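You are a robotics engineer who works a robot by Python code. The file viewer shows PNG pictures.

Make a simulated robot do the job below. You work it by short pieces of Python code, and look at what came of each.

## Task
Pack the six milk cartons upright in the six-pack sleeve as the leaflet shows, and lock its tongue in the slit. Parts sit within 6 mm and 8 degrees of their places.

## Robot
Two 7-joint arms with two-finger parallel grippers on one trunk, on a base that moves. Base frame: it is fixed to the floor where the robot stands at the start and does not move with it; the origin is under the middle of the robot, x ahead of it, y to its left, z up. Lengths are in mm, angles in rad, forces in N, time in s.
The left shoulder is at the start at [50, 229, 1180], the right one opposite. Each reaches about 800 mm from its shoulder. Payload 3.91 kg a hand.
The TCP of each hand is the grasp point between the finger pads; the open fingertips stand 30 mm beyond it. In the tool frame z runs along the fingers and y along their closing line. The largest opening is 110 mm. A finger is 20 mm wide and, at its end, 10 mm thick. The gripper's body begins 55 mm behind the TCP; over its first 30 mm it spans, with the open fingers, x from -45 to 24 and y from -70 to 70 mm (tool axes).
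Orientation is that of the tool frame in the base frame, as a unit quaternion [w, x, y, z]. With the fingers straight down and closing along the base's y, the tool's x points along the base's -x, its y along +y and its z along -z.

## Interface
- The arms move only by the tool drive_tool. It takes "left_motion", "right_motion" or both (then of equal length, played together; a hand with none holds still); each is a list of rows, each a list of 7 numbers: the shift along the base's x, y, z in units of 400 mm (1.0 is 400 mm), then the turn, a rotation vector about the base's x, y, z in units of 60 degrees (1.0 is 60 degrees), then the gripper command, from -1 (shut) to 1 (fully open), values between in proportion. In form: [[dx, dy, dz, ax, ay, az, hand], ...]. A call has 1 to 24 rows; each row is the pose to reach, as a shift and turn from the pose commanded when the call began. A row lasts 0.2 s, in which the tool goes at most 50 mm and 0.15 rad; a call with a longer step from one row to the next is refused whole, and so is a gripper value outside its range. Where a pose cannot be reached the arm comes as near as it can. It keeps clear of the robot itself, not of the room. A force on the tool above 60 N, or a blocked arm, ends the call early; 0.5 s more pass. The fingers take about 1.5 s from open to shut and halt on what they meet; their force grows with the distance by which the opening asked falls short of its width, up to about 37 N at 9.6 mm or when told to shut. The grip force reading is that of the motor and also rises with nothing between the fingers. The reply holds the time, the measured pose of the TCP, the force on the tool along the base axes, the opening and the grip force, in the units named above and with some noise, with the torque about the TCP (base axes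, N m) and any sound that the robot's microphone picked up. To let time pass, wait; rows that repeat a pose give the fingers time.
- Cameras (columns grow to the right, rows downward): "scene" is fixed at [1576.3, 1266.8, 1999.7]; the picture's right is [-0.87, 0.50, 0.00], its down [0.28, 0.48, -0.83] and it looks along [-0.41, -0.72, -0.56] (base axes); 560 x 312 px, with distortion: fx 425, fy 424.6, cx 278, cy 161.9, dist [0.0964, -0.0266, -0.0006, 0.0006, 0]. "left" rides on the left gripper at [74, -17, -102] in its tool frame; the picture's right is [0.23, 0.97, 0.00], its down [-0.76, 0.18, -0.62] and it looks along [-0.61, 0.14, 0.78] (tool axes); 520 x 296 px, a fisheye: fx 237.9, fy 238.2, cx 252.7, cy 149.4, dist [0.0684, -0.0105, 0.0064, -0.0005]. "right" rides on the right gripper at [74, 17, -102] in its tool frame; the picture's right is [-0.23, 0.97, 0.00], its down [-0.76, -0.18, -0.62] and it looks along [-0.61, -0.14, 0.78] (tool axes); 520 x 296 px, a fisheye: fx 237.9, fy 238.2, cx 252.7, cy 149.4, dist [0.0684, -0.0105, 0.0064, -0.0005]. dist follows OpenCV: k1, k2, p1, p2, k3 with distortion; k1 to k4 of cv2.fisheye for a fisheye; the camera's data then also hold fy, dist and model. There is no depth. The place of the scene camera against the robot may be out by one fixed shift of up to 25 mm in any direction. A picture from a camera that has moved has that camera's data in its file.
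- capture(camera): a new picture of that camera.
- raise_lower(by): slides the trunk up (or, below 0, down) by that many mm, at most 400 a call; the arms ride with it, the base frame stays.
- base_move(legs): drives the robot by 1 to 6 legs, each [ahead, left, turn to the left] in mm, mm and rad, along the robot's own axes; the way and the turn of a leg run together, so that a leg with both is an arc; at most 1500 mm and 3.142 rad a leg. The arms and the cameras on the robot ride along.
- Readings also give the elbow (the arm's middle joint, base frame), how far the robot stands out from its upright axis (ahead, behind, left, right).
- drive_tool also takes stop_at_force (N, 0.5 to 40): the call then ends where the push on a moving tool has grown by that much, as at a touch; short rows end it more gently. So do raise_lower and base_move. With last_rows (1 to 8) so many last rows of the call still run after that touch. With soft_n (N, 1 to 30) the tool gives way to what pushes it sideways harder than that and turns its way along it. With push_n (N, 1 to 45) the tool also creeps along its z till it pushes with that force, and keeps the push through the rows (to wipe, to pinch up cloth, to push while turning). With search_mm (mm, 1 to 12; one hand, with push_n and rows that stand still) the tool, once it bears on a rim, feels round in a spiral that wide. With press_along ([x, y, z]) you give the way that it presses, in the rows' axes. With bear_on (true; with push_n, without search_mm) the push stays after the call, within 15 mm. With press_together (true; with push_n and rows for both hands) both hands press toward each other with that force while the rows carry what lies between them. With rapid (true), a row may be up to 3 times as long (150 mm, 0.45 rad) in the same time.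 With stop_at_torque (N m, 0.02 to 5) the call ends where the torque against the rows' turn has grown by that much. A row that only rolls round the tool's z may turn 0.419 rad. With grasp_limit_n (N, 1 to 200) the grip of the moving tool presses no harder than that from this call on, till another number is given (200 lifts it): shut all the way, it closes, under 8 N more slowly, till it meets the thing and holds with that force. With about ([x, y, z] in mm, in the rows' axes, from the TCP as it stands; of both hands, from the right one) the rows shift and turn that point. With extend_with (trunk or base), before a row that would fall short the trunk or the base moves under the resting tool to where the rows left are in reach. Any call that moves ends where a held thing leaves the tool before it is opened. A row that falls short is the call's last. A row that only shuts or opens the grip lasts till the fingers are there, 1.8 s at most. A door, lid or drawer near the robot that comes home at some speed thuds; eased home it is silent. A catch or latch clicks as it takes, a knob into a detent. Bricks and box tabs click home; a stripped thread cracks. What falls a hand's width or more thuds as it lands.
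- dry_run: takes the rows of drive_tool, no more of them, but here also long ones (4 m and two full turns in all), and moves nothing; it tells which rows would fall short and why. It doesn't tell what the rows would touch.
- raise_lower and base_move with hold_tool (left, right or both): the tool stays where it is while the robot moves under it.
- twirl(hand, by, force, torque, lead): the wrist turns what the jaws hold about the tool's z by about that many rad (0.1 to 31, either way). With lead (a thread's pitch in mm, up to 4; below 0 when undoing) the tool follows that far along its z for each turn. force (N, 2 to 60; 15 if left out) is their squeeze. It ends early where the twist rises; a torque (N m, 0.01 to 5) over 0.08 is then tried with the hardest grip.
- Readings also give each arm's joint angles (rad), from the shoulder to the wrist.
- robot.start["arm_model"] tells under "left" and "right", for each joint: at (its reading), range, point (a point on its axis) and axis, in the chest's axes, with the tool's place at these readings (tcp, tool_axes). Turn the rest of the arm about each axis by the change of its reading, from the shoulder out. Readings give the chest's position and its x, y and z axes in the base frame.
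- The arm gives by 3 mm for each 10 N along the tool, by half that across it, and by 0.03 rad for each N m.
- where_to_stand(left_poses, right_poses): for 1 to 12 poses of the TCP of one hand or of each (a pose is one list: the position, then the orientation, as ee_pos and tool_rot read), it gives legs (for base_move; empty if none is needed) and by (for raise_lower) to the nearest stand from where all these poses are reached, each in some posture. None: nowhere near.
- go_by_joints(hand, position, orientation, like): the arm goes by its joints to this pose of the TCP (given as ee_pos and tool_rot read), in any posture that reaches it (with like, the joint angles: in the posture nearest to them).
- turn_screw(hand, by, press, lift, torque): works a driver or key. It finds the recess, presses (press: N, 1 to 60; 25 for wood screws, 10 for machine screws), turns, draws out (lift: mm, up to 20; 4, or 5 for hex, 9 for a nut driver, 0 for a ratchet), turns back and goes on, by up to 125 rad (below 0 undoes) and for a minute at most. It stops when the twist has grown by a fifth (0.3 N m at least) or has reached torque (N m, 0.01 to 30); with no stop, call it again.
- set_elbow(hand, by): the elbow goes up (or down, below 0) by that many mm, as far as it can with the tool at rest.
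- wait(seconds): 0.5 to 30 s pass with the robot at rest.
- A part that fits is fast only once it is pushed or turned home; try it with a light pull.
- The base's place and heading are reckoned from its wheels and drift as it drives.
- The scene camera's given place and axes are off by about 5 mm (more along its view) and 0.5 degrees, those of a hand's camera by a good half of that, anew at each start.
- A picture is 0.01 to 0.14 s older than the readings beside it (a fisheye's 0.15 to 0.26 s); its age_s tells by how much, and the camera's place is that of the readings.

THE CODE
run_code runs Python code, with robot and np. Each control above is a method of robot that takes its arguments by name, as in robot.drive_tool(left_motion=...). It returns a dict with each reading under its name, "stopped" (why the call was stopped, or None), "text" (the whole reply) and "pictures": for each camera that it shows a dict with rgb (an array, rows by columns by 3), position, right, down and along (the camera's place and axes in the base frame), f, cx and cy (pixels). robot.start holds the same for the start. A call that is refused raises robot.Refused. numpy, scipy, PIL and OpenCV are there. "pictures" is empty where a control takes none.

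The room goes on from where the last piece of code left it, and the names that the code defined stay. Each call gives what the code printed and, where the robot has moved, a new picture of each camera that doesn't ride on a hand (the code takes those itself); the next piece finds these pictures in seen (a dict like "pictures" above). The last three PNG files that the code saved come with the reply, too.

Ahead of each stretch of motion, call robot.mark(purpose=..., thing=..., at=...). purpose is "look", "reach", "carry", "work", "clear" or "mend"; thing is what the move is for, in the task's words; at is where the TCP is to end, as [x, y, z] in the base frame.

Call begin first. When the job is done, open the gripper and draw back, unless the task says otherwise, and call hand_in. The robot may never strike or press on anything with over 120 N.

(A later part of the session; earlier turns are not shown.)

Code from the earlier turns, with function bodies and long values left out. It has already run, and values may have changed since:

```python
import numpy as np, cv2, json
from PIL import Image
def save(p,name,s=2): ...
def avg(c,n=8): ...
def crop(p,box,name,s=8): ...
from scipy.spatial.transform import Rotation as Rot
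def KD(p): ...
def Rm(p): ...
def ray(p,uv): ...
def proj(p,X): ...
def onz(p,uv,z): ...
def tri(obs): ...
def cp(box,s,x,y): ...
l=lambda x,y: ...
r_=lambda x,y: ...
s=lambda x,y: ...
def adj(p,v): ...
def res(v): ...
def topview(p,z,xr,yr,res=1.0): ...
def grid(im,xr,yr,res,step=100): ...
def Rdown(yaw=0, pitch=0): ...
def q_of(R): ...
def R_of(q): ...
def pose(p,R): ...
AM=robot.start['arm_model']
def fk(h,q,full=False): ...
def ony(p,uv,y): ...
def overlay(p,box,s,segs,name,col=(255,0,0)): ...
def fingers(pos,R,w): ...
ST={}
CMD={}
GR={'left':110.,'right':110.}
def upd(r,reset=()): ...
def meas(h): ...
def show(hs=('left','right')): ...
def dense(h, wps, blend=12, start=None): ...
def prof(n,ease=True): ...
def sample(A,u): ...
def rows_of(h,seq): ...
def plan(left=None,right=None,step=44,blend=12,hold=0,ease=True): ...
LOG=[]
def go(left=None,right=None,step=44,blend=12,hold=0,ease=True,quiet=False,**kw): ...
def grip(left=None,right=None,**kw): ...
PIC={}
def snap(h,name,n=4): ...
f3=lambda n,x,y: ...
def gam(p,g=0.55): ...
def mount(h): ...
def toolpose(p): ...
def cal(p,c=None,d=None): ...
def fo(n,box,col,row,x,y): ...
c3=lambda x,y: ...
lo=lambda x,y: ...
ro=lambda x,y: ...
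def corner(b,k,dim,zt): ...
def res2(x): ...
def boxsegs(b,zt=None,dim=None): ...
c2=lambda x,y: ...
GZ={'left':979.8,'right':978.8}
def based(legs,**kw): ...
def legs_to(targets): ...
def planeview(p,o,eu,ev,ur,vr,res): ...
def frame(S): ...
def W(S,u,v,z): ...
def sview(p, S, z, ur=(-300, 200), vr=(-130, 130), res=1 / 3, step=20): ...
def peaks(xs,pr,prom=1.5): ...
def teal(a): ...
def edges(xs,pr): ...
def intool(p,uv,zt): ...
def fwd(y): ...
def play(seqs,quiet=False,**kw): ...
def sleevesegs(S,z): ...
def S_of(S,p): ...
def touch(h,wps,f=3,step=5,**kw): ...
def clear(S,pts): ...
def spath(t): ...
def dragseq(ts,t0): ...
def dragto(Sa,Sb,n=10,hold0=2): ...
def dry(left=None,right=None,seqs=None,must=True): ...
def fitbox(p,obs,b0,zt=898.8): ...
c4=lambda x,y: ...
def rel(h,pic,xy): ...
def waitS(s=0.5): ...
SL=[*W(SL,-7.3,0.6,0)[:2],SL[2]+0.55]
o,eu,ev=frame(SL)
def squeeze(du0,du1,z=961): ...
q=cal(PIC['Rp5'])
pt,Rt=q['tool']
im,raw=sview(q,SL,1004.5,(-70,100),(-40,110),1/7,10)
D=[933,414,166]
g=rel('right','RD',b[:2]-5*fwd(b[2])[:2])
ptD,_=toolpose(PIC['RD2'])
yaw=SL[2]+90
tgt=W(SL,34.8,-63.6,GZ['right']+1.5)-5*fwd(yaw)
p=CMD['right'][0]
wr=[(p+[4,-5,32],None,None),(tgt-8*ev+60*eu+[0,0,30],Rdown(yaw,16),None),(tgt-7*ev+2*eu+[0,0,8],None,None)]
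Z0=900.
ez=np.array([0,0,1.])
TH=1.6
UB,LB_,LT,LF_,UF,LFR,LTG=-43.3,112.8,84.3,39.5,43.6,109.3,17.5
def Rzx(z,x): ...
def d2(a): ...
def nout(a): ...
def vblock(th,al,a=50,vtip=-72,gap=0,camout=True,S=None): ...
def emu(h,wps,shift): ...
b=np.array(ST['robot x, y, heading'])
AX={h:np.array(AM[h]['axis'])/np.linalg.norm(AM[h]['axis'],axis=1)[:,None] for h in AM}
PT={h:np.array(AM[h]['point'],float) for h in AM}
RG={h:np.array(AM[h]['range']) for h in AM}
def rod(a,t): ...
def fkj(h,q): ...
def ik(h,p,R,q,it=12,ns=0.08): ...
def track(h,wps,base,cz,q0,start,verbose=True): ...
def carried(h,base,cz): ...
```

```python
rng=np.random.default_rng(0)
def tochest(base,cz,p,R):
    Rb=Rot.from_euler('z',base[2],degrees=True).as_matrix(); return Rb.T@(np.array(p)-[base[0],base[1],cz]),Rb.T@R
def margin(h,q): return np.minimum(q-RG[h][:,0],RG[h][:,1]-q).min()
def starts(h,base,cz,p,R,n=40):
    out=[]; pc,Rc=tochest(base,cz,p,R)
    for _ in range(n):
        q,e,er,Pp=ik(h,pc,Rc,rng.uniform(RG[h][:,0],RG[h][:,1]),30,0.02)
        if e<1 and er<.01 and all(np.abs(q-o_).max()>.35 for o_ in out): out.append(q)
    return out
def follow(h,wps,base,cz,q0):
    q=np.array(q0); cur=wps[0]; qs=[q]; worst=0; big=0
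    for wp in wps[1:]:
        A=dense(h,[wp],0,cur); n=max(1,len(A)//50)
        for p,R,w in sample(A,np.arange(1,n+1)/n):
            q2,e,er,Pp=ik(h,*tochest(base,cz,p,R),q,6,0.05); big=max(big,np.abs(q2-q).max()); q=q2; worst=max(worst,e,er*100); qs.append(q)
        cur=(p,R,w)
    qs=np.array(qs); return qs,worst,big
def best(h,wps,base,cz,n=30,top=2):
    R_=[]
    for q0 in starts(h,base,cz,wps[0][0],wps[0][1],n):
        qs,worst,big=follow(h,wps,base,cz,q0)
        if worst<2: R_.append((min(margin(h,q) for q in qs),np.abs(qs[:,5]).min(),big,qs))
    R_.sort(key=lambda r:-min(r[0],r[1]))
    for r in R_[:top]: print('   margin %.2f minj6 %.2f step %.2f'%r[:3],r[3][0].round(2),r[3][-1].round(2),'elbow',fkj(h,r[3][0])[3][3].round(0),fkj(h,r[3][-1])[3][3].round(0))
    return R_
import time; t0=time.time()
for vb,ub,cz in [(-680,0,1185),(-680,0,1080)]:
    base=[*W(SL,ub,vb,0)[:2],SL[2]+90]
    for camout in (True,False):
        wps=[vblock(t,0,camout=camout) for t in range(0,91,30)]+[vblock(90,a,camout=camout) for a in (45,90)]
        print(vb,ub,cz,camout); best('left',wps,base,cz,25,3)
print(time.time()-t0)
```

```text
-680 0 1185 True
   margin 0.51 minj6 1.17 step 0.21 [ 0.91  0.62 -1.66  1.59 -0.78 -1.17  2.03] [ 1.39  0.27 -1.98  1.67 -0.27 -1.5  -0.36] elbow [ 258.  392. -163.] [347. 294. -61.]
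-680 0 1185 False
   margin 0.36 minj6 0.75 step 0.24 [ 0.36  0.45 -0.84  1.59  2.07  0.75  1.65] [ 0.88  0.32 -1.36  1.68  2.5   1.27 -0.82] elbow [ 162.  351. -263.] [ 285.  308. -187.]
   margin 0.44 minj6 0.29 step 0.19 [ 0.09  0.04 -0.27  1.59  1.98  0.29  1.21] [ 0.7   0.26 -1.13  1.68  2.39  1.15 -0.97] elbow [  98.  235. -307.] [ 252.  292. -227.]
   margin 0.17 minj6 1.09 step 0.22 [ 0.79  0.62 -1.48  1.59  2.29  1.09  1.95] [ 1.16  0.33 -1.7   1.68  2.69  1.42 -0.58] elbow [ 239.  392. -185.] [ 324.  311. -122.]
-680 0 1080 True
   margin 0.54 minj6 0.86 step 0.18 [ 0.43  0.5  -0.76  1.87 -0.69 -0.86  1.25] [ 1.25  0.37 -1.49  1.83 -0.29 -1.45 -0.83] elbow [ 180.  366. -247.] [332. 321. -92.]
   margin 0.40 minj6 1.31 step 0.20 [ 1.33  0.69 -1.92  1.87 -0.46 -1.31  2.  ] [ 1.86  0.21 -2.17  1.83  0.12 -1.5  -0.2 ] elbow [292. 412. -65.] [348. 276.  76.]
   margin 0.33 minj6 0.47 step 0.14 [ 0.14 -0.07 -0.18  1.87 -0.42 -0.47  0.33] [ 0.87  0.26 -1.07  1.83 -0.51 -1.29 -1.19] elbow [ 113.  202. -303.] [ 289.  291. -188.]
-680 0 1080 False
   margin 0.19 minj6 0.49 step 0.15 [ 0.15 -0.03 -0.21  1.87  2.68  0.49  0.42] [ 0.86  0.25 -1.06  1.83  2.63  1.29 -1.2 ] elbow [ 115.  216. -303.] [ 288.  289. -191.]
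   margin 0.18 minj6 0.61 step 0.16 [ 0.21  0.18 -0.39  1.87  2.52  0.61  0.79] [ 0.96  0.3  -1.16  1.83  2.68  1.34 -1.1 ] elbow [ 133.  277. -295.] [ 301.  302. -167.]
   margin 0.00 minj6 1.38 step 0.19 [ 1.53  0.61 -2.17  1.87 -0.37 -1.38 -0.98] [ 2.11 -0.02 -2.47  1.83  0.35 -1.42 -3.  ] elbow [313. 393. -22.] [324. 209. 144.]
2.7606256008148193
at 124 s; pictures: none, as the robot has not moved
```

```python
def uh(a,S=None):
    o,eu,ev=frame(SL if S is None else S); return a[0]*eu+a[1]*ez
def dirv(a): return np.array([np.cos(np.radians(a)),np.sin(np.radians(a))])
def fpose(ang,tip2,vt,psi,w):
    # fingertip centre at tip2=(u,h), v=vt; pads parallel to a sheet that points along ang; psi: 0 from the side, 90 from the end
    o,eu,ev=frame(SL); dt=uh(dirv(ang)); s_,c_=np.sin(np.radians(psi)),np.cos(np.radians(psi))
    z=-dt*s_+ev*c_; x=-dt*c_-ev*s_
    return W(SL,tip2[0],vt,Z0+tip2[1])-30*z,Rzx(z,x),w
HF=np.array([UF,-TH/2])
def hook(phi,psi,w=40): return fpose(phi,HF+92*dirv(phi),-88,psi,w)
def tpinch(phi,tau,psi,w=0): return fpose(phi+tau,HF+LFR*dirv(phi)+9*dirv(phi+tau),-8,psi,w)
for vb,ub,cz in [(-680,0,1185),(-650,-30,1185),(-680,-60,1185),(-680,0,1100)]:
    base=[*W(SL,ub,vb,0)[:2],SL[2]+90]
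    print(vb,ub,cz,'left'); best('left',[vblock(t,0) for t in range(0,91,30)]+[vblock(90,a) for a in (45,90)],base,cz,20,1)
    for psi in (40,60):
        wps=[hook(0,psi),hook(25,psi),hook(50,psi),tpinch(50,0,psi),tpinch(25,50,psi),tpinch(8,95,psi)]
        print(' right psi',psi); best('right',wps,base,cz,30,2)
    print(' D'); best('right',[(tgt+[0,0,40],Rdown(yaw,16),0),(tgt,Rdown(yaw,16),0),(tgt+[0,0,-50],Rdown(yaw,8),0)],base,cz,20,1)
```

```text
-680 0 1185 left
   margin 0.70 minj6 0.65 step 0.24 [ 0.27  0.37 -0.69  1.59 -1.11 -0.65  1.57] [ 0.89  0.32 -1.37  1.68 -0.63 -1.28 -0.81] elbow [ 143.  330. -279.] [ 287.  309. -185.]
 right psi 40
   margin 0.44 minj6 0.78 step 0.33 [ 0.18  0.04  0.11  1.5   1.48 -0.82  0.16] [ 0.76  0.24 -0.7   1.45 -0.01 -1.3   0.55] elbow [ 125. -243. -301.] [ 272. -289. -209.]
   margin 0.62 minj6 0.32 step 0.50 [ 0.2   0.35 -0.24  1.5   1.85 -0.5   0.11] [ 0.93  0.38 -1.    1.45  0.17 -1.28  0.78] elbow [ 127. -330. -284.] [ 293. -328. -166.]
 right psi 60
   margin 0.62 minj6 0.66 step 0.41 [ 0.45  0.48 -0.42  1.19  2.24 -0.88 -0.11] [ 1.37  0.34 -1.48  1.16  0.85 -1.33  0.84] elbow [ 187. -365. -243.] [ 344. -313.  -57.]
   margin 0.25 minj6 1.51 step 0.41 [ 0.51 -0.15  0.61  1.19  1.17 -1.53 -0.02] [ 0.93  0.06 -0.54  1.16  0.07 -1.57  0.36] elbow [ 214. -193. -262.] [ 308. -236. -173.]
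 D
   margin 0.37 minj6 1.55 step 0.20 [ 1.49  0.12 -1.22  1.06 -2.03  1.64 -2.29] [ 1.39  0.06 -1.31  0.87 -1.97  1.55 -2.37] elbow [ 360. -249.  -18.] [ 357. -230.  -49.]
-650 -30 1185 left
   margin 0.51 minj6 1.05 step 0.22 [ 0.54  0.54 -1.22  1.67 -0.97 -1.05  1.76] [ 1.09  0.26 -1.66  1.71 -0.5  -1.5  -0.65] elbow [ 198.  373. -232.] [ 320.  290. -142.]
 right psi 40
   margin 0.50 minj6 0.38 step 0.51 [ 0.09  0.39 -0.15  1.6   1.88 -0.55  0.11] [ 0.85  0.49 -0.94  1.62  0.17 -1.32  0.76] elbow [  95. -345. -285.] [ 268. -361. -178.]
   margin 0.08 minj6 1.28 step 0.31 [ 0.26 -0.32  0.63  1.6   1.15 -1.31  0.06] [ 0.53  0.09 -0.35  1.62 -0.18 -1.32  0.23] elbow [ 142. -142. -284.] [ 224. -250. -257.]
 right psi 60
   margin 0.57 minj6 0.76 step 0.38 [ 0.32  0.51 -0.27  1.3   2.16 -0.95 -0.06] [ 1.24  0.47 -1.29  1.38  0.72 -1.44  0.82] elbow [ 154. -374. -254.] [ 322. -351.  -88.]
   margin 0.25 minj6 0.48 step 0.47 [ 0.44  0.71 -0.65  1.3   2.62 -0.79 -0.29] [ 1.54  0.48 -1.77  1.38  1.01 -1.23  1.  ] elbow [ 168. -422. -213.] [ 334. -354.  -12.]
 D
   margin 0.57 minj6 1.37 step 0.16 [ 1.72  0.31 -1.63  1.31 -1.67  1.44 -2.14] [ 1.57  0.25 -1.68  1.16 -1.64  1.38 -2.22] elbow [ 348. -305.   43.] [ 355. -287.   -2.]
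-680 -60 1185 left
   margin 0.44 minj6 1.32 step 0.21 [ 1.05  0.44 -1.85  1.52 -0.64 -1.32  2.07] [ 1.48  0.04 -2.09  1.52 -0.1  -1.54 -0.26] elbow [ 298.  342. -149.] [358. 224. -39.]
 right psi 40
   margin 0.61 minj6 0.75 step 0.34 [ 0.19  0.21  0.1   1.45  1.68 -0.82  0.12] [ 0.79  0.43 -0.75  1.5   0.15 -1.24  0.57] elbow [ 126. -296. -294.] [ 264. -346. -193.]
   margin 0.21 minj6 1.25 step 0.34 [ 0.34 -0.19  0.61  1.45  1.21 -1.27  0.06] [ 0.61  0.14 -0.33  1.5  -0.1  -1.25  0.21] elbow [ 167. -180. -284.] [ 241. -267. -242.]
 right psi 60
   margin 0.28 minj6 1.56 step 0.42 [ 0.6  -0.09  0.79  1.1   1.09 -1.68 -0.07] [ 0.86  0.11 -0.39  1.23  0.04 -1.56  0.21] elbow [ 237. -216. -248.] [ 297. -257. -186.]
   margin 0.08 minj6 0.53 step 0.42 [ 0.61  0.73 -0.82  1.1   2.78 -0.89 -0.37] [ 1.6   0.46 -1.88  1.23  1.12 -1.1   0.9 ] elbow [ 199. -424. -190.] [ 336. -350.    1.]
 D
   margin 0.65 minj6 1.29 step 0.18 [ 1.78  0.31 -1.76  1.18  1.59 -1.35  0.87] [ 1.61  0.24 -1.77  1.02  1.61 -1.33  0.78] elbow [ 345. -306.   58.] [ 355. -285.    8.]
-680 0 1100 left
   margin 0.56 minj6 0.77 step 0.18 [ 0.35  0.44 -0.68  1.82 -0.76 -0.77  1.24] [ 1.15  0.36 -1.44  1.81 -0.38 -1.41 -0.86] elbow [ 163.  349. -264.] [ 322.  319. -119.]
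 right psi 40
   margin 0.13 minj6 1.19 step 0.35 [ 0.32 -0.27  0.42  1.73  1.04 -1.19  0.35] [ 0.85  0.16 -0.55  1.53 -0.01 -1.49  0.38] elbow [ 161. -153. -280.] [ 292. -267. -191.]
   margin 0.56 minj6 0.11 step 0.44 [ 0.67  0.89 -1.02  1.73  1.18  0.11  1.42] [ 1.22  0.46 -1.18  1.53  0.43 -1.38  0.86] elbow [ 188. -459. -157.] [ 321. -351.  -92.]
 right psi 60
   margin 0.51 minj6 0.78 step 0.42 [ 0.46  0.53 -0.34  1.43  2.04 -0.84  0.22] [ 1.46  0.34 -1.35  1.2   0.88 -1.49  0.76] elbow [ 188. -379. -234.] [ 347. -314.  -28.]
   margin 0.44 minj6 0.56 step 0.42 [ 0.58  0.71 -0.65  1.43  2.42 -0.67  0.03] [ 1.66  0.35 -1.7   1.2   1.15 -1.33  0.86] elbow [ 197. -422. -194.] [ 347. -317.   25.]
 D
   margin 0.15 minj6 1.78 step 0.15 [ 1.55  0.02 -0.94  0.94  0.93 -1.85  0.73] [ 1.43  0.01 -1.    0.86  0.98 -1.78  0.7 ] elbow [ 360. -218.    4.] [ 359. -214.  -32.]
at 124 s; pictures: none, as the robot has not moved
```

```python
print('yellow kerb',onz(cal(PIC['Rf']),[c3(35,20),c3(110,340),c3(272,700)],0))
p=CMD['right'][0]
robot.mark(purpose='carry',thing='milk carton, outer place of the front row',at=tgt.tolist())
wr=[(p+[2,-4,30],None,None),((900,60,1060),Rdown(yaw,16),None)]
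dry(None,wr); go(None,wr,blend=10)
bt=W(SL,-15,-672,0); lg=legs_to([(bt[0],bt[1],SL[2]+90)]); print(lg)
assert onz(cal(PIC['Rf']),[c3(35,20),c3(110,340)],0)[:,0].min()>2150
based(lg); waitS(.5)
snap('right','Rb3'); snap('left','Lb3')
crop(PIC['Rb3'],(0,0,520,296),'a.png',3)
im,raw=sview(cal(PIC['Rb3']),SL,900); Image.fromarray(im).save('b.png')
```

```text
yellow kerb [[2944.42  -23.66    0.  ]
 [2957.87  766.6     0.  ]
 [2985.82 2443.43    0.  ]]
dry: every row is in reach
t 126.6 stopped: None base [1413.2, -166.9, -3.102] chest z 1195.8 []
  right [ 902.3   59.8 1058.6] err [ 2.3 -0.2 -1.4] [-0.2 -0.   0.3] F [-0.4, 0.8, -2.6] T [-0.02, -0.02, 0.0] w 40.0 gf 18.4 q [1.592, 0.942, -1.449, 1.843, -1.738, 1.524, -2.25]
[[np.float64(-296.50485343980887), np.float64(-14.502179811293828), np.float64(-0.00032274541992016736)]]
['robot x, y, heading: [1705.7, -144.4, -3.113]', 'stands out: [527.0, 295.0, 530.0, 533.0]']
t 129.0 stopped: None base [1705.7, -144.4, -3.113] chest z 1194.4 []
  left [1338.7 -361.3 1121.6] err [0. 0. 0.] [0. 0. 0.] F [-0.4, -0.4, -0.2] T [-0.04, 0.0, -0.04] w 69.3 gf 0.1 q [1.731, 0.937, -1.356, 2.077, -1.316, 1.822, -1.585]
  right [1198.6   86.7 1060.2] err [0. 0. 0.] [0. 0. 0.] F [0.3, 0.6, -2.3] T [-0.01, -0.04, 0.02] w 40.0 gf 18.0 q [1.592, 0.942, -1.449, 1.843, -1.738, 1.524, -2.251]
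at 130 s; pictures: scene, a.png, b.png
```

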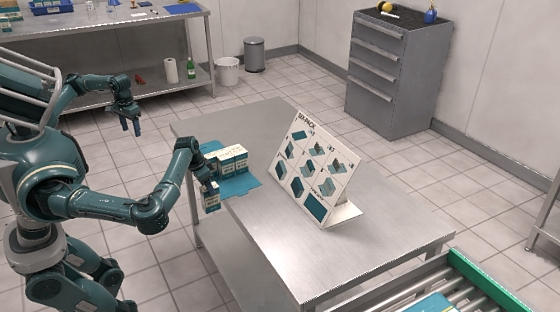

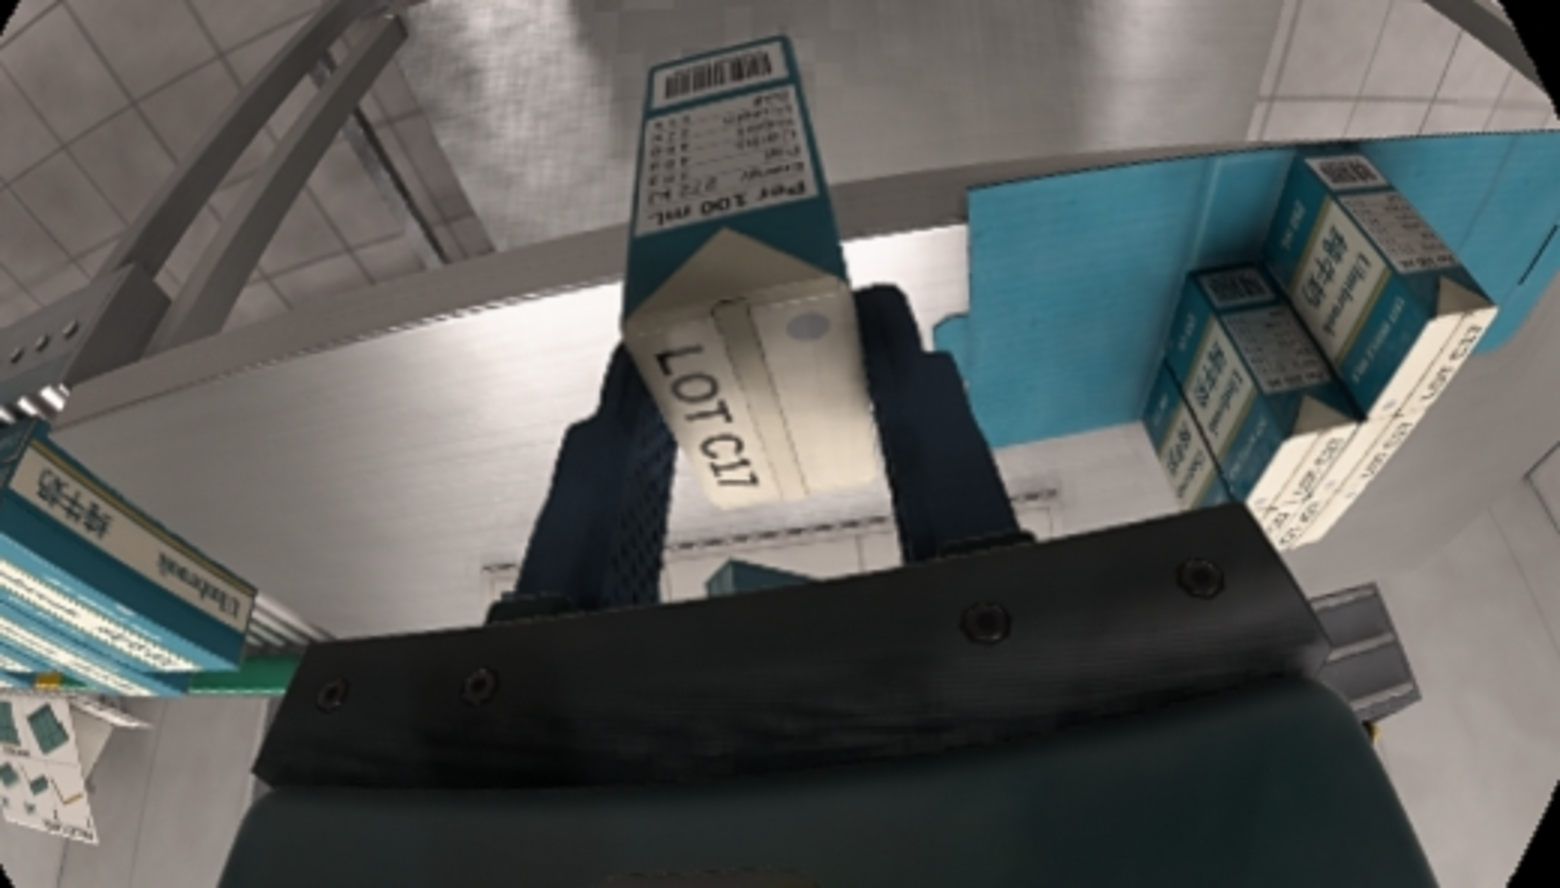

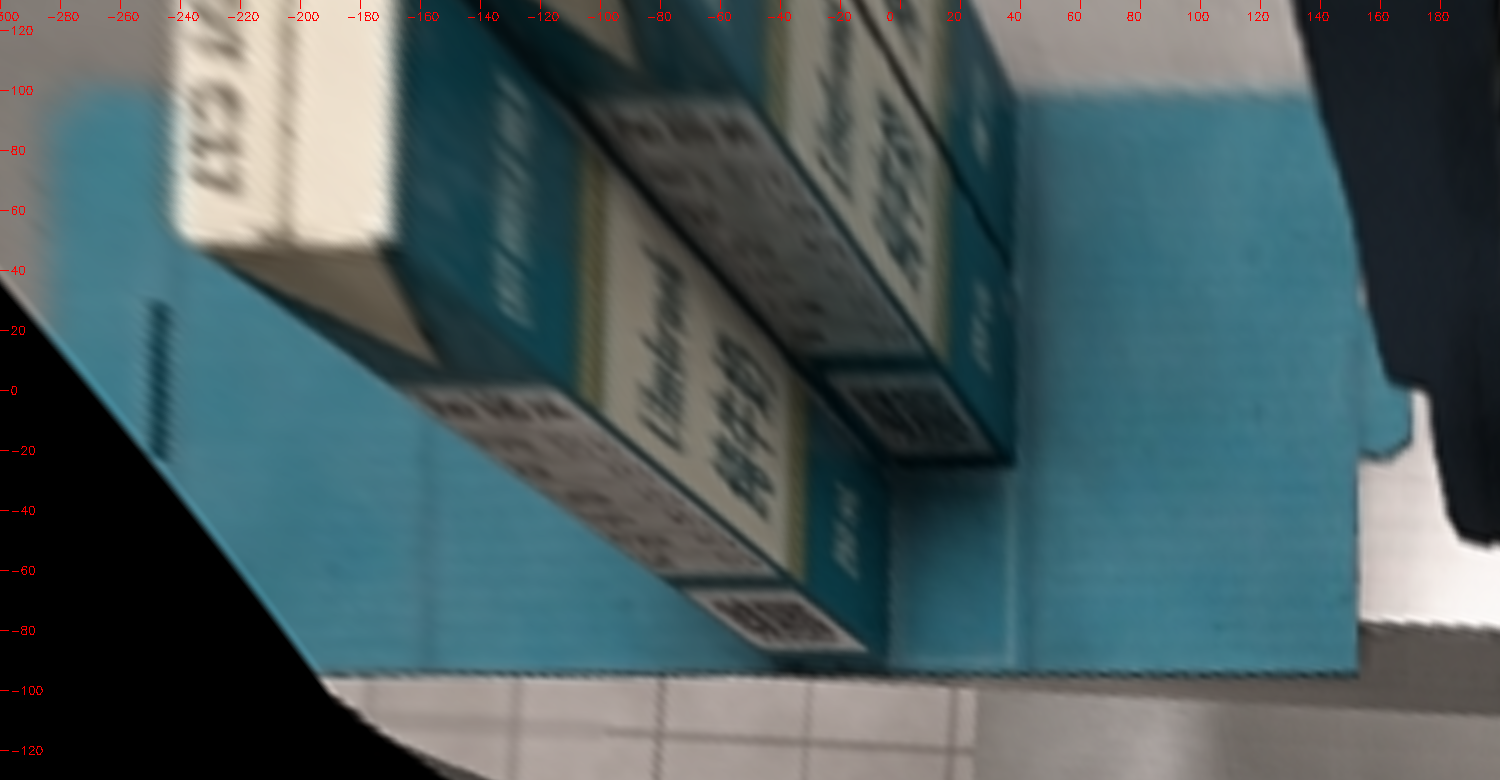

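```python
SL=[*W(SL,-1.2,2.0,0)[:2],SL[2]+0.1]; o,eu,ev=frame(SL); yaw=SL[2]+90
tgt=W(SL,34.8,-63.6,GZ['right']+1.5)-5*fwd(yaw)
robot.mark(purpose='carry',thing='milk carton, outer place of the front row',at=tgt.tolist())
wr=[(tgt-10*ev+50*eu+[0,0,28],Rdown(yaw,16),None),(tgt-7*ev+2*eu+[0,0,8],None,None)]
dry(None,wr); go(None,wr,blend=10,hold=2)
snap('right','Rp6'); q=cal(PIC['Rp6']); pt,Rt=q['tool']; print(S_of(SL,pt),S_of(SL,q['position']))
crop(gam(PIC['Rp6'],.8),(0,0,520,220),'a.png',3)
im,raw=sview(q,SL,1004.5,(-70,100),(-130,20),1/7,10); Image.fromarray(im).save('b.png')
```

```text
dry: every row is in reach
t 131.9 stopped: None base [1706.1, -144.3, -3.113] chest z 1194.4 []
  right [1106.4 -114.8 1021. ] err [-2.51 -1.28 -1.29] [-0.3  0.1 -0.1] F [-0.2, 0.7, -2.2] T [0.0, -0.03, 0.0] w 40.0 gf 18.5 q [1.548, 0.239, -1.508, 1.197, -1.841, 1.45, -2.182]
[  34.86  -73.78 1020.26] [  17.35 -176.57 1097.64]
at 132 s; pictures: scene, a.png, b.png
```

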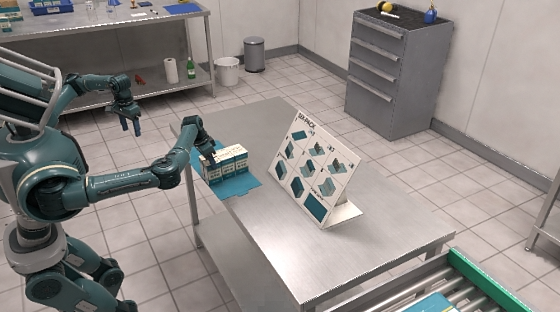

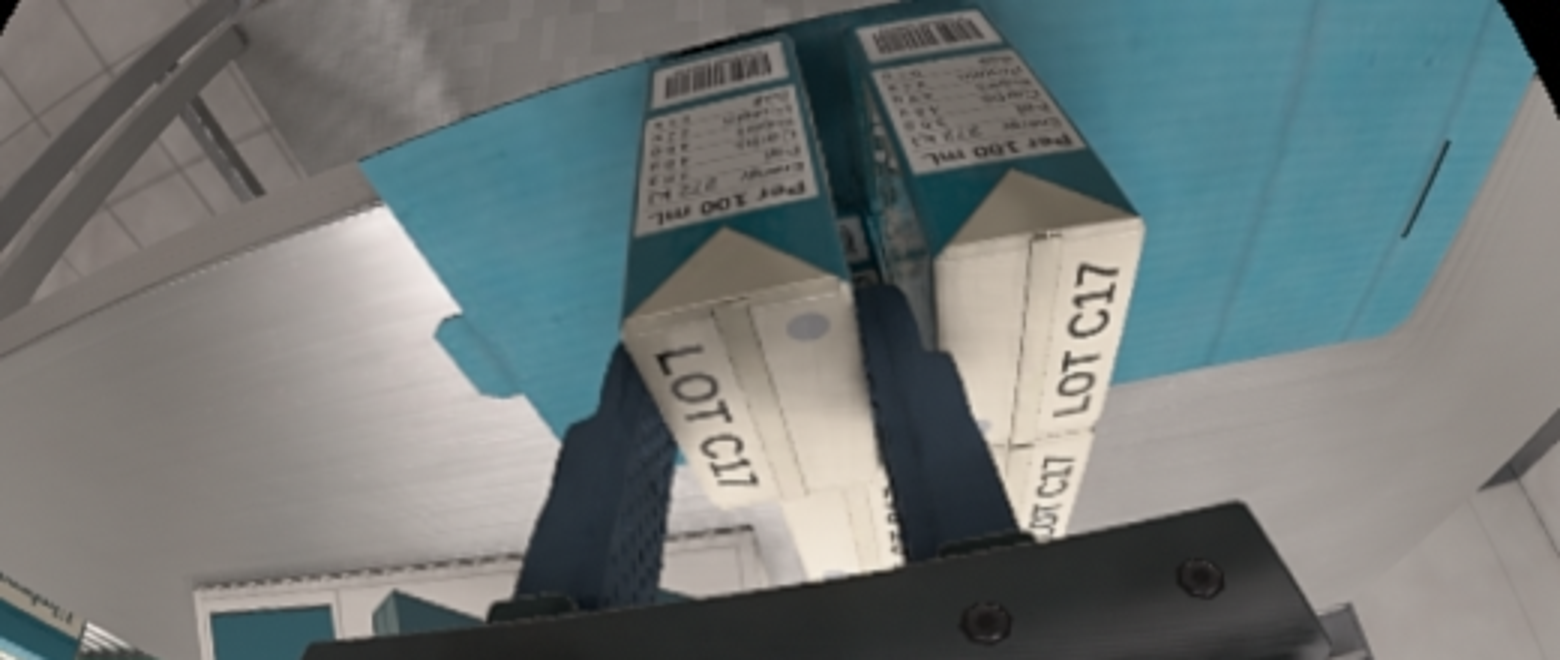

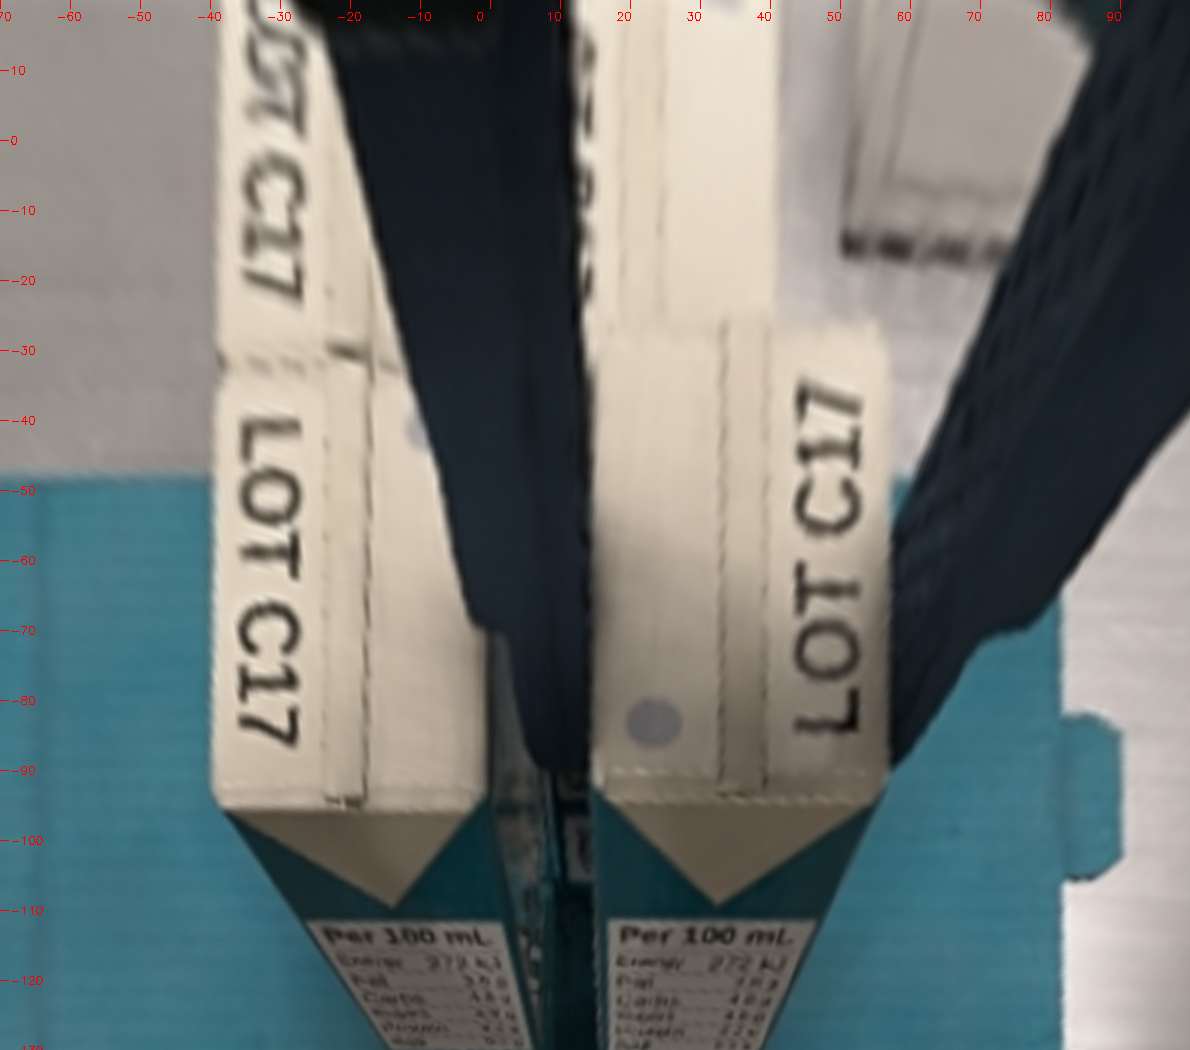

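```python
p0=CMD['right'][0]+4.0*ev
touch('right',[(p0+[0,0,-3],None,None),(p0+[0,0,-15],None,None)],f=3,step=3)
p=CMD['right'][0]; print(S_of(SL,p))
assert p[2]<GZ['right']+4.5
robot.mark(purpose='work',thing='milk carton, close the gap to the back row',at=W(SL,0.5,-64,961).tolist())
grip(right=45,quiet=True)
over=W(SL,7.5,-65,1047)
wr=[(p+[0,0,32],None,45),(over,Rdown(yaw,3),110)]
dry(None,wr+[(W(SL,7.5,-65,961),None,None)])
go(None,wr,step=22,blend=3,hold=2)
snap('right','Rp7'); q=cal(PIC['Rp7']); pt,Rt=q['tool']; print(S_of(SL,pt))
im,raw=sview(q,SL,1004.5,(-70,100),(-130,20),1/7,10); Image.fromarray(im).save('b.png')
```

```text
>> ["stopped in row 6 (right hand): the force on the tool changed by as much as was asked; the commanded pose now lies on the row's line, as far along as the tool got"]
t 133.5 stopped: stopped in row 6 (right hand): the force on the tool changed by as much as was asked; the commanded pose now lies on the row's line, as far along as the tool got base [1706.1, -144.3, -3.113] chest z 1194.4 []
  right [1103.  -114.3 1014. ] err [0. 0. 0.] [0. 0. 0.] F [0.5, -0.3, -2.1] T [0.02, -0.03, 0.0] w 40.0 gf 18.2 q [1.539, 0.23, -1.513, 1.175, -1.845, 1.438, -2.194]
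[  36.27  -69.67 1014.  ]
dry: every row is in reach
t 136.2 stopped: None base [1706.1, -144.3, -3.113] chest z 1194.4 []
  right [1100.3 -143.4 1046.2] err [ 0.78 -0.17 -0.8 ] [0.1 0.1 0.1] F [0.0, -0.3, 0.5] T [0.01, -0.01, 0.04] w 110.0 gf 0.1 q [1.606, -0.016, -1.457, 0.716, -1.67, 1.632, -2.423]
[   6.92  -65.02 1047.26]
at 136 s; pictures: scene, b.png
```

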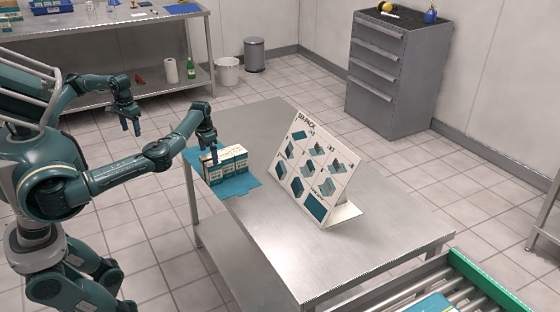

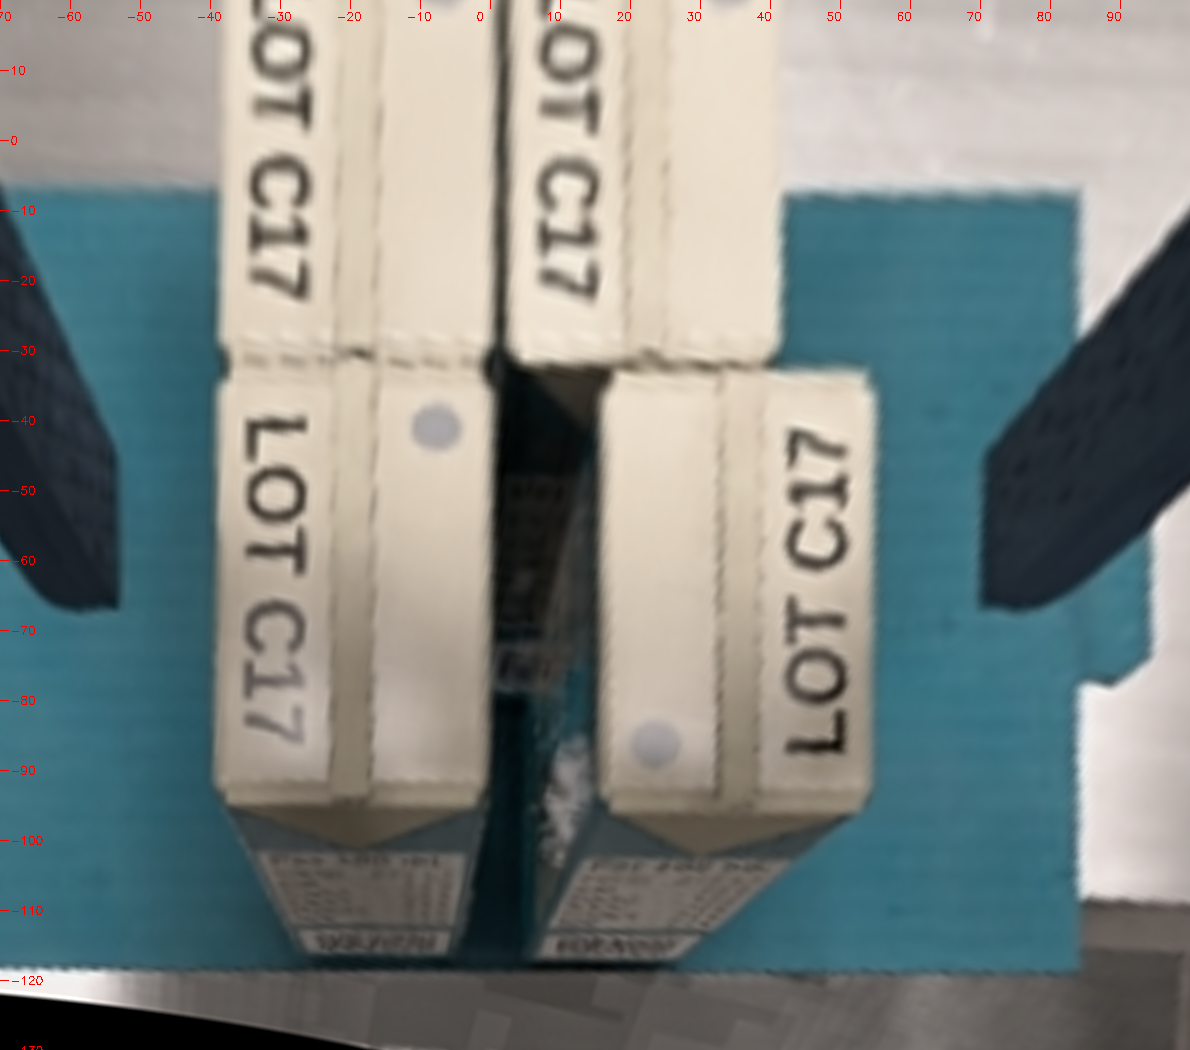

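```python
squeeze(1.0,-6.0,z=962)
snap('right','Rp8'); q=cal(PIC['Rp8']); pt,Rt=q['tool']; print(S_of(SL,pt))
im,raw=sview(q,SL,900,(-300,200),(-140,60)); Image.fromarray(im).save('b.png')
crop(gam(PIC['Rp8'],.8),(0,0,520,220),'a.png',3)
```

```text
t 140.5 stopped: None base [1706.1, -144.3, -3.113] chest z 1194.4 []
  right [1099.6 -149.3  963. ] err [-0.16 -0.07  1.  ] [ 0.4 -0.1  0. ] F [0.5, 0.6, 0.1] T [-0.05, 0.01, 0.03] w 80.9 gf 0.7 q [1.471, -0.042, -1.515, 0.677, -1.717, 1.497, -2.428]
[  1.81 -65.98 962.72]
at 141 s; pictures: scene, b.png, a.png
```

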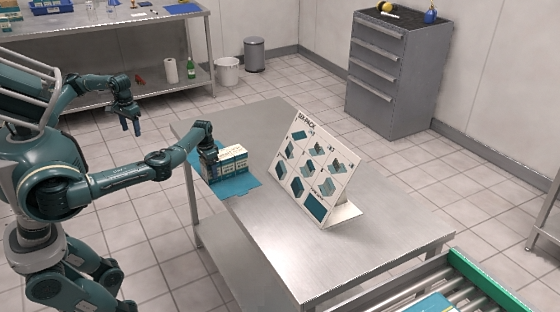

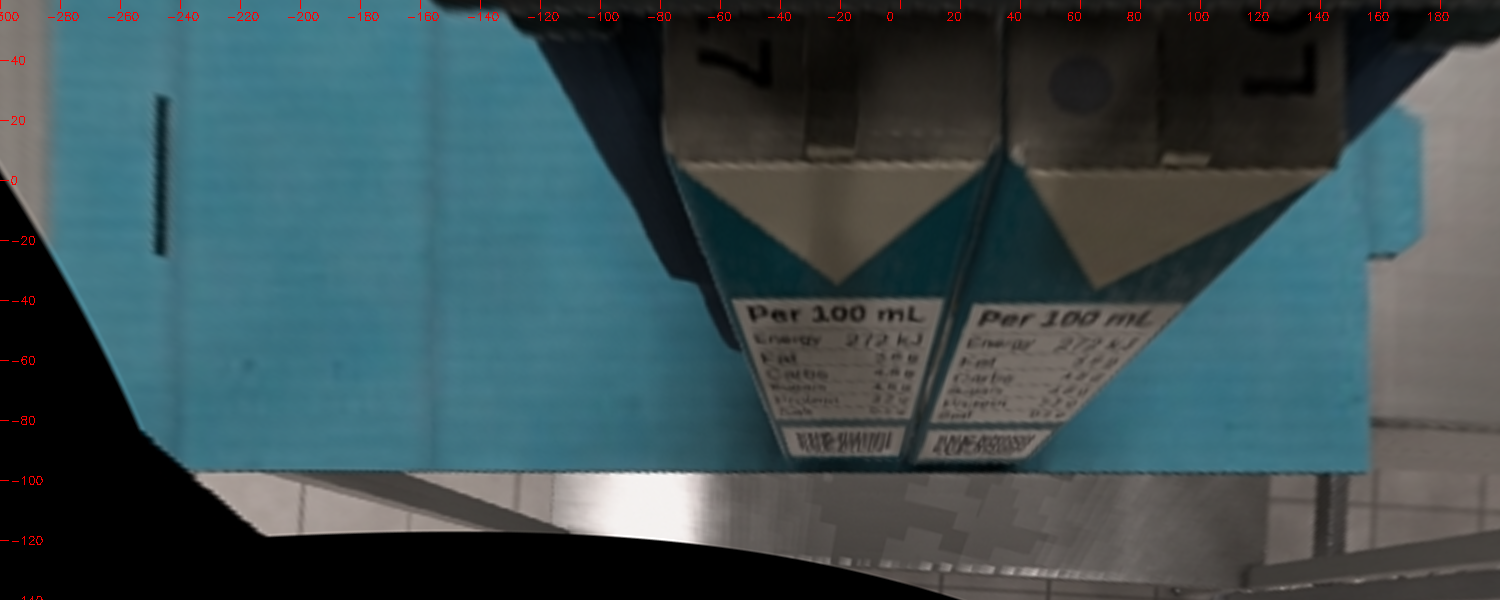

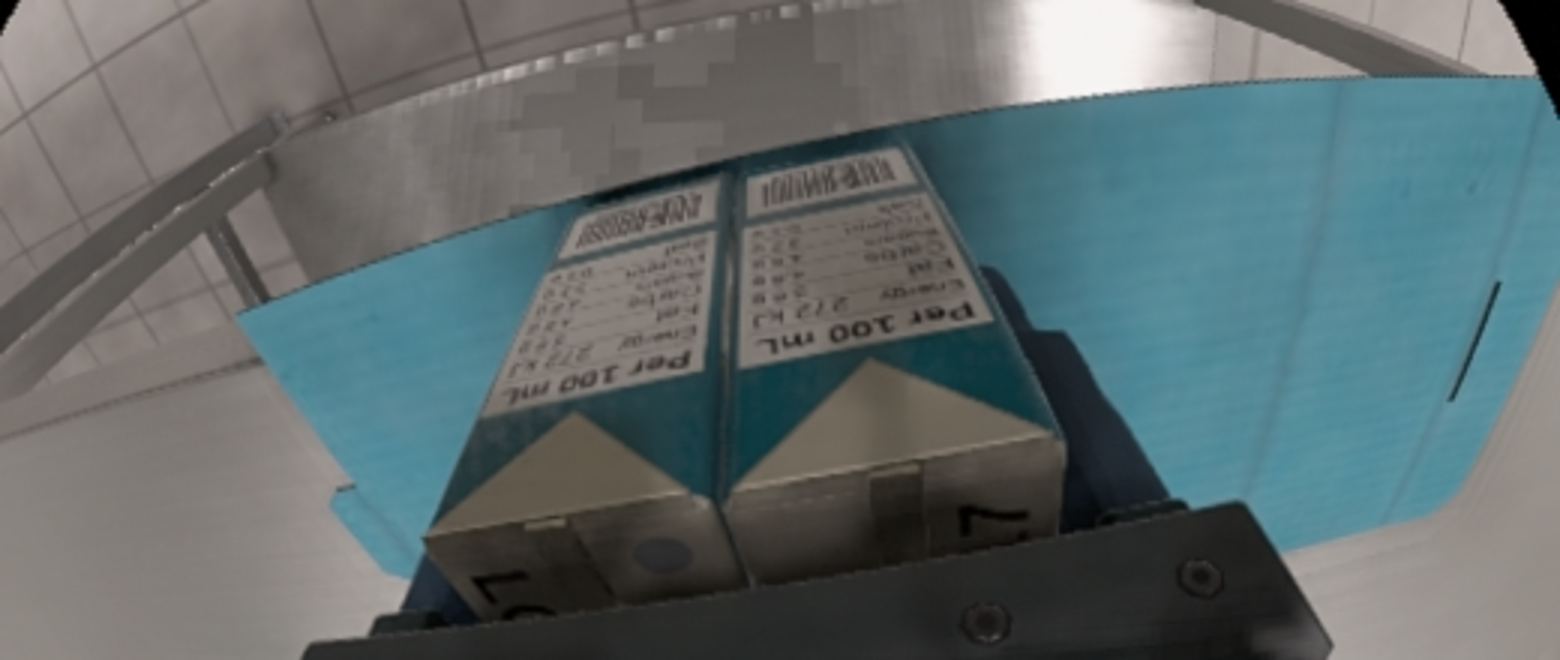

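```python
SL=[*W(SL,0.7,-0.9,0)[:2],SL[2]]; o,eu,ev=frame(SL)
def basenow():
    b=ST['robot x, y, heading']; return [b[0],b[1],np.degrees(b[2])],ST['chest position'][2]
base,cz=basenow()
def jpath(h,q0,q1):
    Rb=Rot.from_euler('z',base[2],degrees=True).as_matrix(); c=np.array([base[0],base[1],cz])
    for t in np.linspace(0,1,7):
        p,R,_,Pp=fkj(h,np.array(q0)+(np.array(q1)-np.array(q0))*t); print('   tip',S_of(SL,Rb@(p+30*R[:,2])+c).round(0),'cam',S_of(SL,Rb@(p+R@[74,0,-102])+c).round(0),'wrist',S_of(SL,Rb@Pp[5]+c).round(0))
s0=vblock(0,0,gap=14); preL=(s0[0]-110*ev+30*ez,s0[1],100)
RL=best('left',[preL,s0]+[vblock(t,0) for t in range(0,91,30)]+[vblock(90,a) for a in (45,90)],base,cz,40,4)
qL=RL[0][3][0]; jpath('left',ST['left_joint angles'],qL)
waitR=fpose(35,(175,130),-170,45,0)
RR=best('right',[waitR,fpose(45,(70,125),-40,50,0),fpose(20,(55,85),-40,50,0),fpose(0,(150,30),-130,45,0),hook(0,45),hook(50,50),tpinch(50,0,55),tpinch(8,95,55)],base,cz,40,4)
qR=RR[0][3][0]
upR=(W(SL,150,-200,1100),Rdown(yaw,15))
qu,_,_,_=ik('right',*tochest(base,cz,*upR),ST['right_joint angles'],30); print(qu); jpath('right',qu,qR)
```

```text
margin 0.55 minj6 0.57 step 0.26 [-0.12  0.35 -0.61  1.96 -1.26 -0.7   1.45] [ 0.76  0.26 -1.26  1.66 -0.74 -1.25 -0.89] elbow [  30.  326. -294.] [ 265.  289. -216.]
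   margin 0.28 minj6 1.38 step 0.23 [ 1.18  0.57 -2.23  1.96 -0.65 -1.73  2.16] [ 1.53  0.14 -2.19  1.66 -0.11 -1.58 -0.17] elbow [ 295.  382. -113.] [359. 255. -25.]
   margin 0.12 minj6 0.01 step 0.23 [-0.35 -0.26 -0.11  1.96 -0.58 -0.06  0.29] [ 0.47  0.1  -0.89  1.66 -0.93 -1.   -1.14] elbow [ -34.  147. -288.] [ 202.  245. -270.]
   margin 0.09 minj6 0.01 step 0.23 [-0.35 -0.29 -0.09  1.96 -0.05 -0.05 -0.26] [ 0.31 -0.06 -0.67  1.66 -1.03 -0.8  -1.31] elbow [ -34.  139. -285.] [ 159.  197. -289.]
   tip [-221. -294. 1090.] cam [-195. -363. 1222.] wrist [-221. -294. 1310.]
   tip [ -97. -294. 1047.] cam [-109. -331. 1194.] wrist [-197. -275. 1242.]
   tip [   4. -297. 1051.] cam [ -65. -285. 1185.] wrist [-178. -271. 1172.]
   tip [  54. -271. 1076.] cam [ -73. -230. 1147.] wrist [-164. -282. 1101.]
   tip [  39. -215. 1079.] cam [-110. -203. 1054.] wrist [-156. -306. 1031.]
   tip [ -39. -166. 1020.] cam [-141. -236.  934.] wrist [-153. -346.  965.]
   tip [-156. -182.  904.] cam [-156. -314.  830.] wrist [-156. -402.  905.]
   margin 0.34 minj6 0.52 step 0.43 [ 0.22  0.87 -0.18  2.17  1.12 -0.86  1.01] [ 1.15  0.39 -1.19  1.31  0.55 -1.38  0.77] elbow [ 114. -463. -194.] [ 321. -329. -114.]
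   margin 0.34 minj6 0.30 step 0.44 [ 0.61  1.25 -0.76  2.17  1.08 -0.47  1.33] [ 1.29  0.42 -1.42  1.31  0.7  -1.3   0.88] elbow [ 125. -519.  -83.] [ 330. -338.  -79.]
   margin 0.23 minj6 1.14 step 0.43 [ 0.34 -0.13  0.4   2.17  0.74 -1.72  0.39] [ 0.86  0.18 -0.65  1.31  0.14 -1.5   0.44] elbow [ 170. -197. -285.] [ 294. -273. -187.]
   margin 0.29 minj6 0.04 step 1.05 [ 1.72  1.32 -2.01  2.17  0.66 -0.22  1.93] [ 1.78  0.29 -2.27  1.31  1.21 -0.89  1.21] elbow [ 146. -524.    6.] [ 347. -302.   51.]
[ 1.78  0.76 -1.54  1.89 -1.61  1.57 -2.02]
   tip [ 150. -192. 1071.] cam [ 150. -298. 1179.] wrist [ 150. -249. 1284.]
   tip [  13. -270. 1089.] cam [  74. -323. 1217.] wrist [ 157. -254. 1254.]
   tip [ -40. -293. 1196.] cam [  80. -281. 1287.] wrist [ 175. -259. 1226.]
   tip [  -1. -233. 1279.] cam [ 146. -199. 1272.] wrist [ 201. -268. 1198.]
   tip [  83. -148. 1260.] cam [ 200. -170. 1168.] wrist [ 232. -281. 1170.]
   tip [ 150. -114. 1152.] cam [ 211. -228. 1073.] wrist [ 267. -300. 1142.]
   tip [ 175. -170. 1030.] cam [ 209. -316. 1054.] wrist [ 302. -326. 1119.]
at 141 s; pictures: none, as the robot has not moved
```

```python
p=CMD['right'][0]
robot.mark(purpose='clear',thing='milk cartons',at=upR[0].tolist())
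grip(right=94,quiet=True)
wr=[(p+[0,0,95],None,96),(upR[0],upR[1],10)]
dry(None,wr); go(None,wr,blend=14)
def byj(h,p,R,like):
    r=robot.go_by_joints(hand=h,position=[float(a) for a in p],orientation=[float(a) for a in q_of(R)],like=[float(a) for a in like]); upd(r); LOG.append(r['text']); CMD[h]=(np.array(p),R); show((h,)); return r
robot.mark(purpose='reach',thing='sleeve flap, ready beside it',at=waitR[0].tolist())
byj('right',waitR[0],waitR[1],qR)
robot.mark(purpose='reach',thing='back panel of the sleeve, from below its overhang',at=s0[0].tolist())
byj('left',preL[0],preL[1],qL)
waitS(.5)
snap('right','Rw'); snap('left','Lw')
crop(PIC['Rw'],(0,0,520,296),'a.png',3); crop(PIC['Lw'],(0,0,520,296),'b.png',3)
```

```text
dry: every row is in reach
t 144.0 stopped: None base [1706.1, -144.3, -3.113] chest z 1194.4 []
  right [1231.1    5.7 1098.6] err [ 1.67  0.28 -1.4 ] [0.3 0.1 0.1] F [0.0, -0.1, 0.5] T [0.03, -0.01, -0.03] w 67.4 gf 0.0 q [1.656, 0.75, -1.391, 1.902, -1.676, 1.672, -2.018]
t 148.5 stopped: None base [1706.1, -144.3, -3.113] chest z 1194.9 []
  right [1217.7   47.2 1041. ] err [-1.22 -0.2  -1.17] [-0.1  0.2  0.2] F [0.5, 0.2, 0.3] T [-0.04, 0.04, 0.03] w 9.2 gf 0.0 q [0.325, 1.091, -0.398, 2.173, 1.122, -0.639, 1.162]
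t 152.8 stopped: None base [1706.1, -144.3, -3.113] chest z 1194.3 []
  left [1253.2 -300.1  904.9] err [-0.77 -0.17  0.5 ] [0.1 0.2 0.3] F [-0.9, -0.5, -0.2] T [0.03, -0.05, -0.01] w 69.3 gf 0.1 q [-0.143, 0.323, -0.574, 1.955, -1.281, -0.654, 1.442]
at 153 s; pictures: scene, a.png, b.png
```

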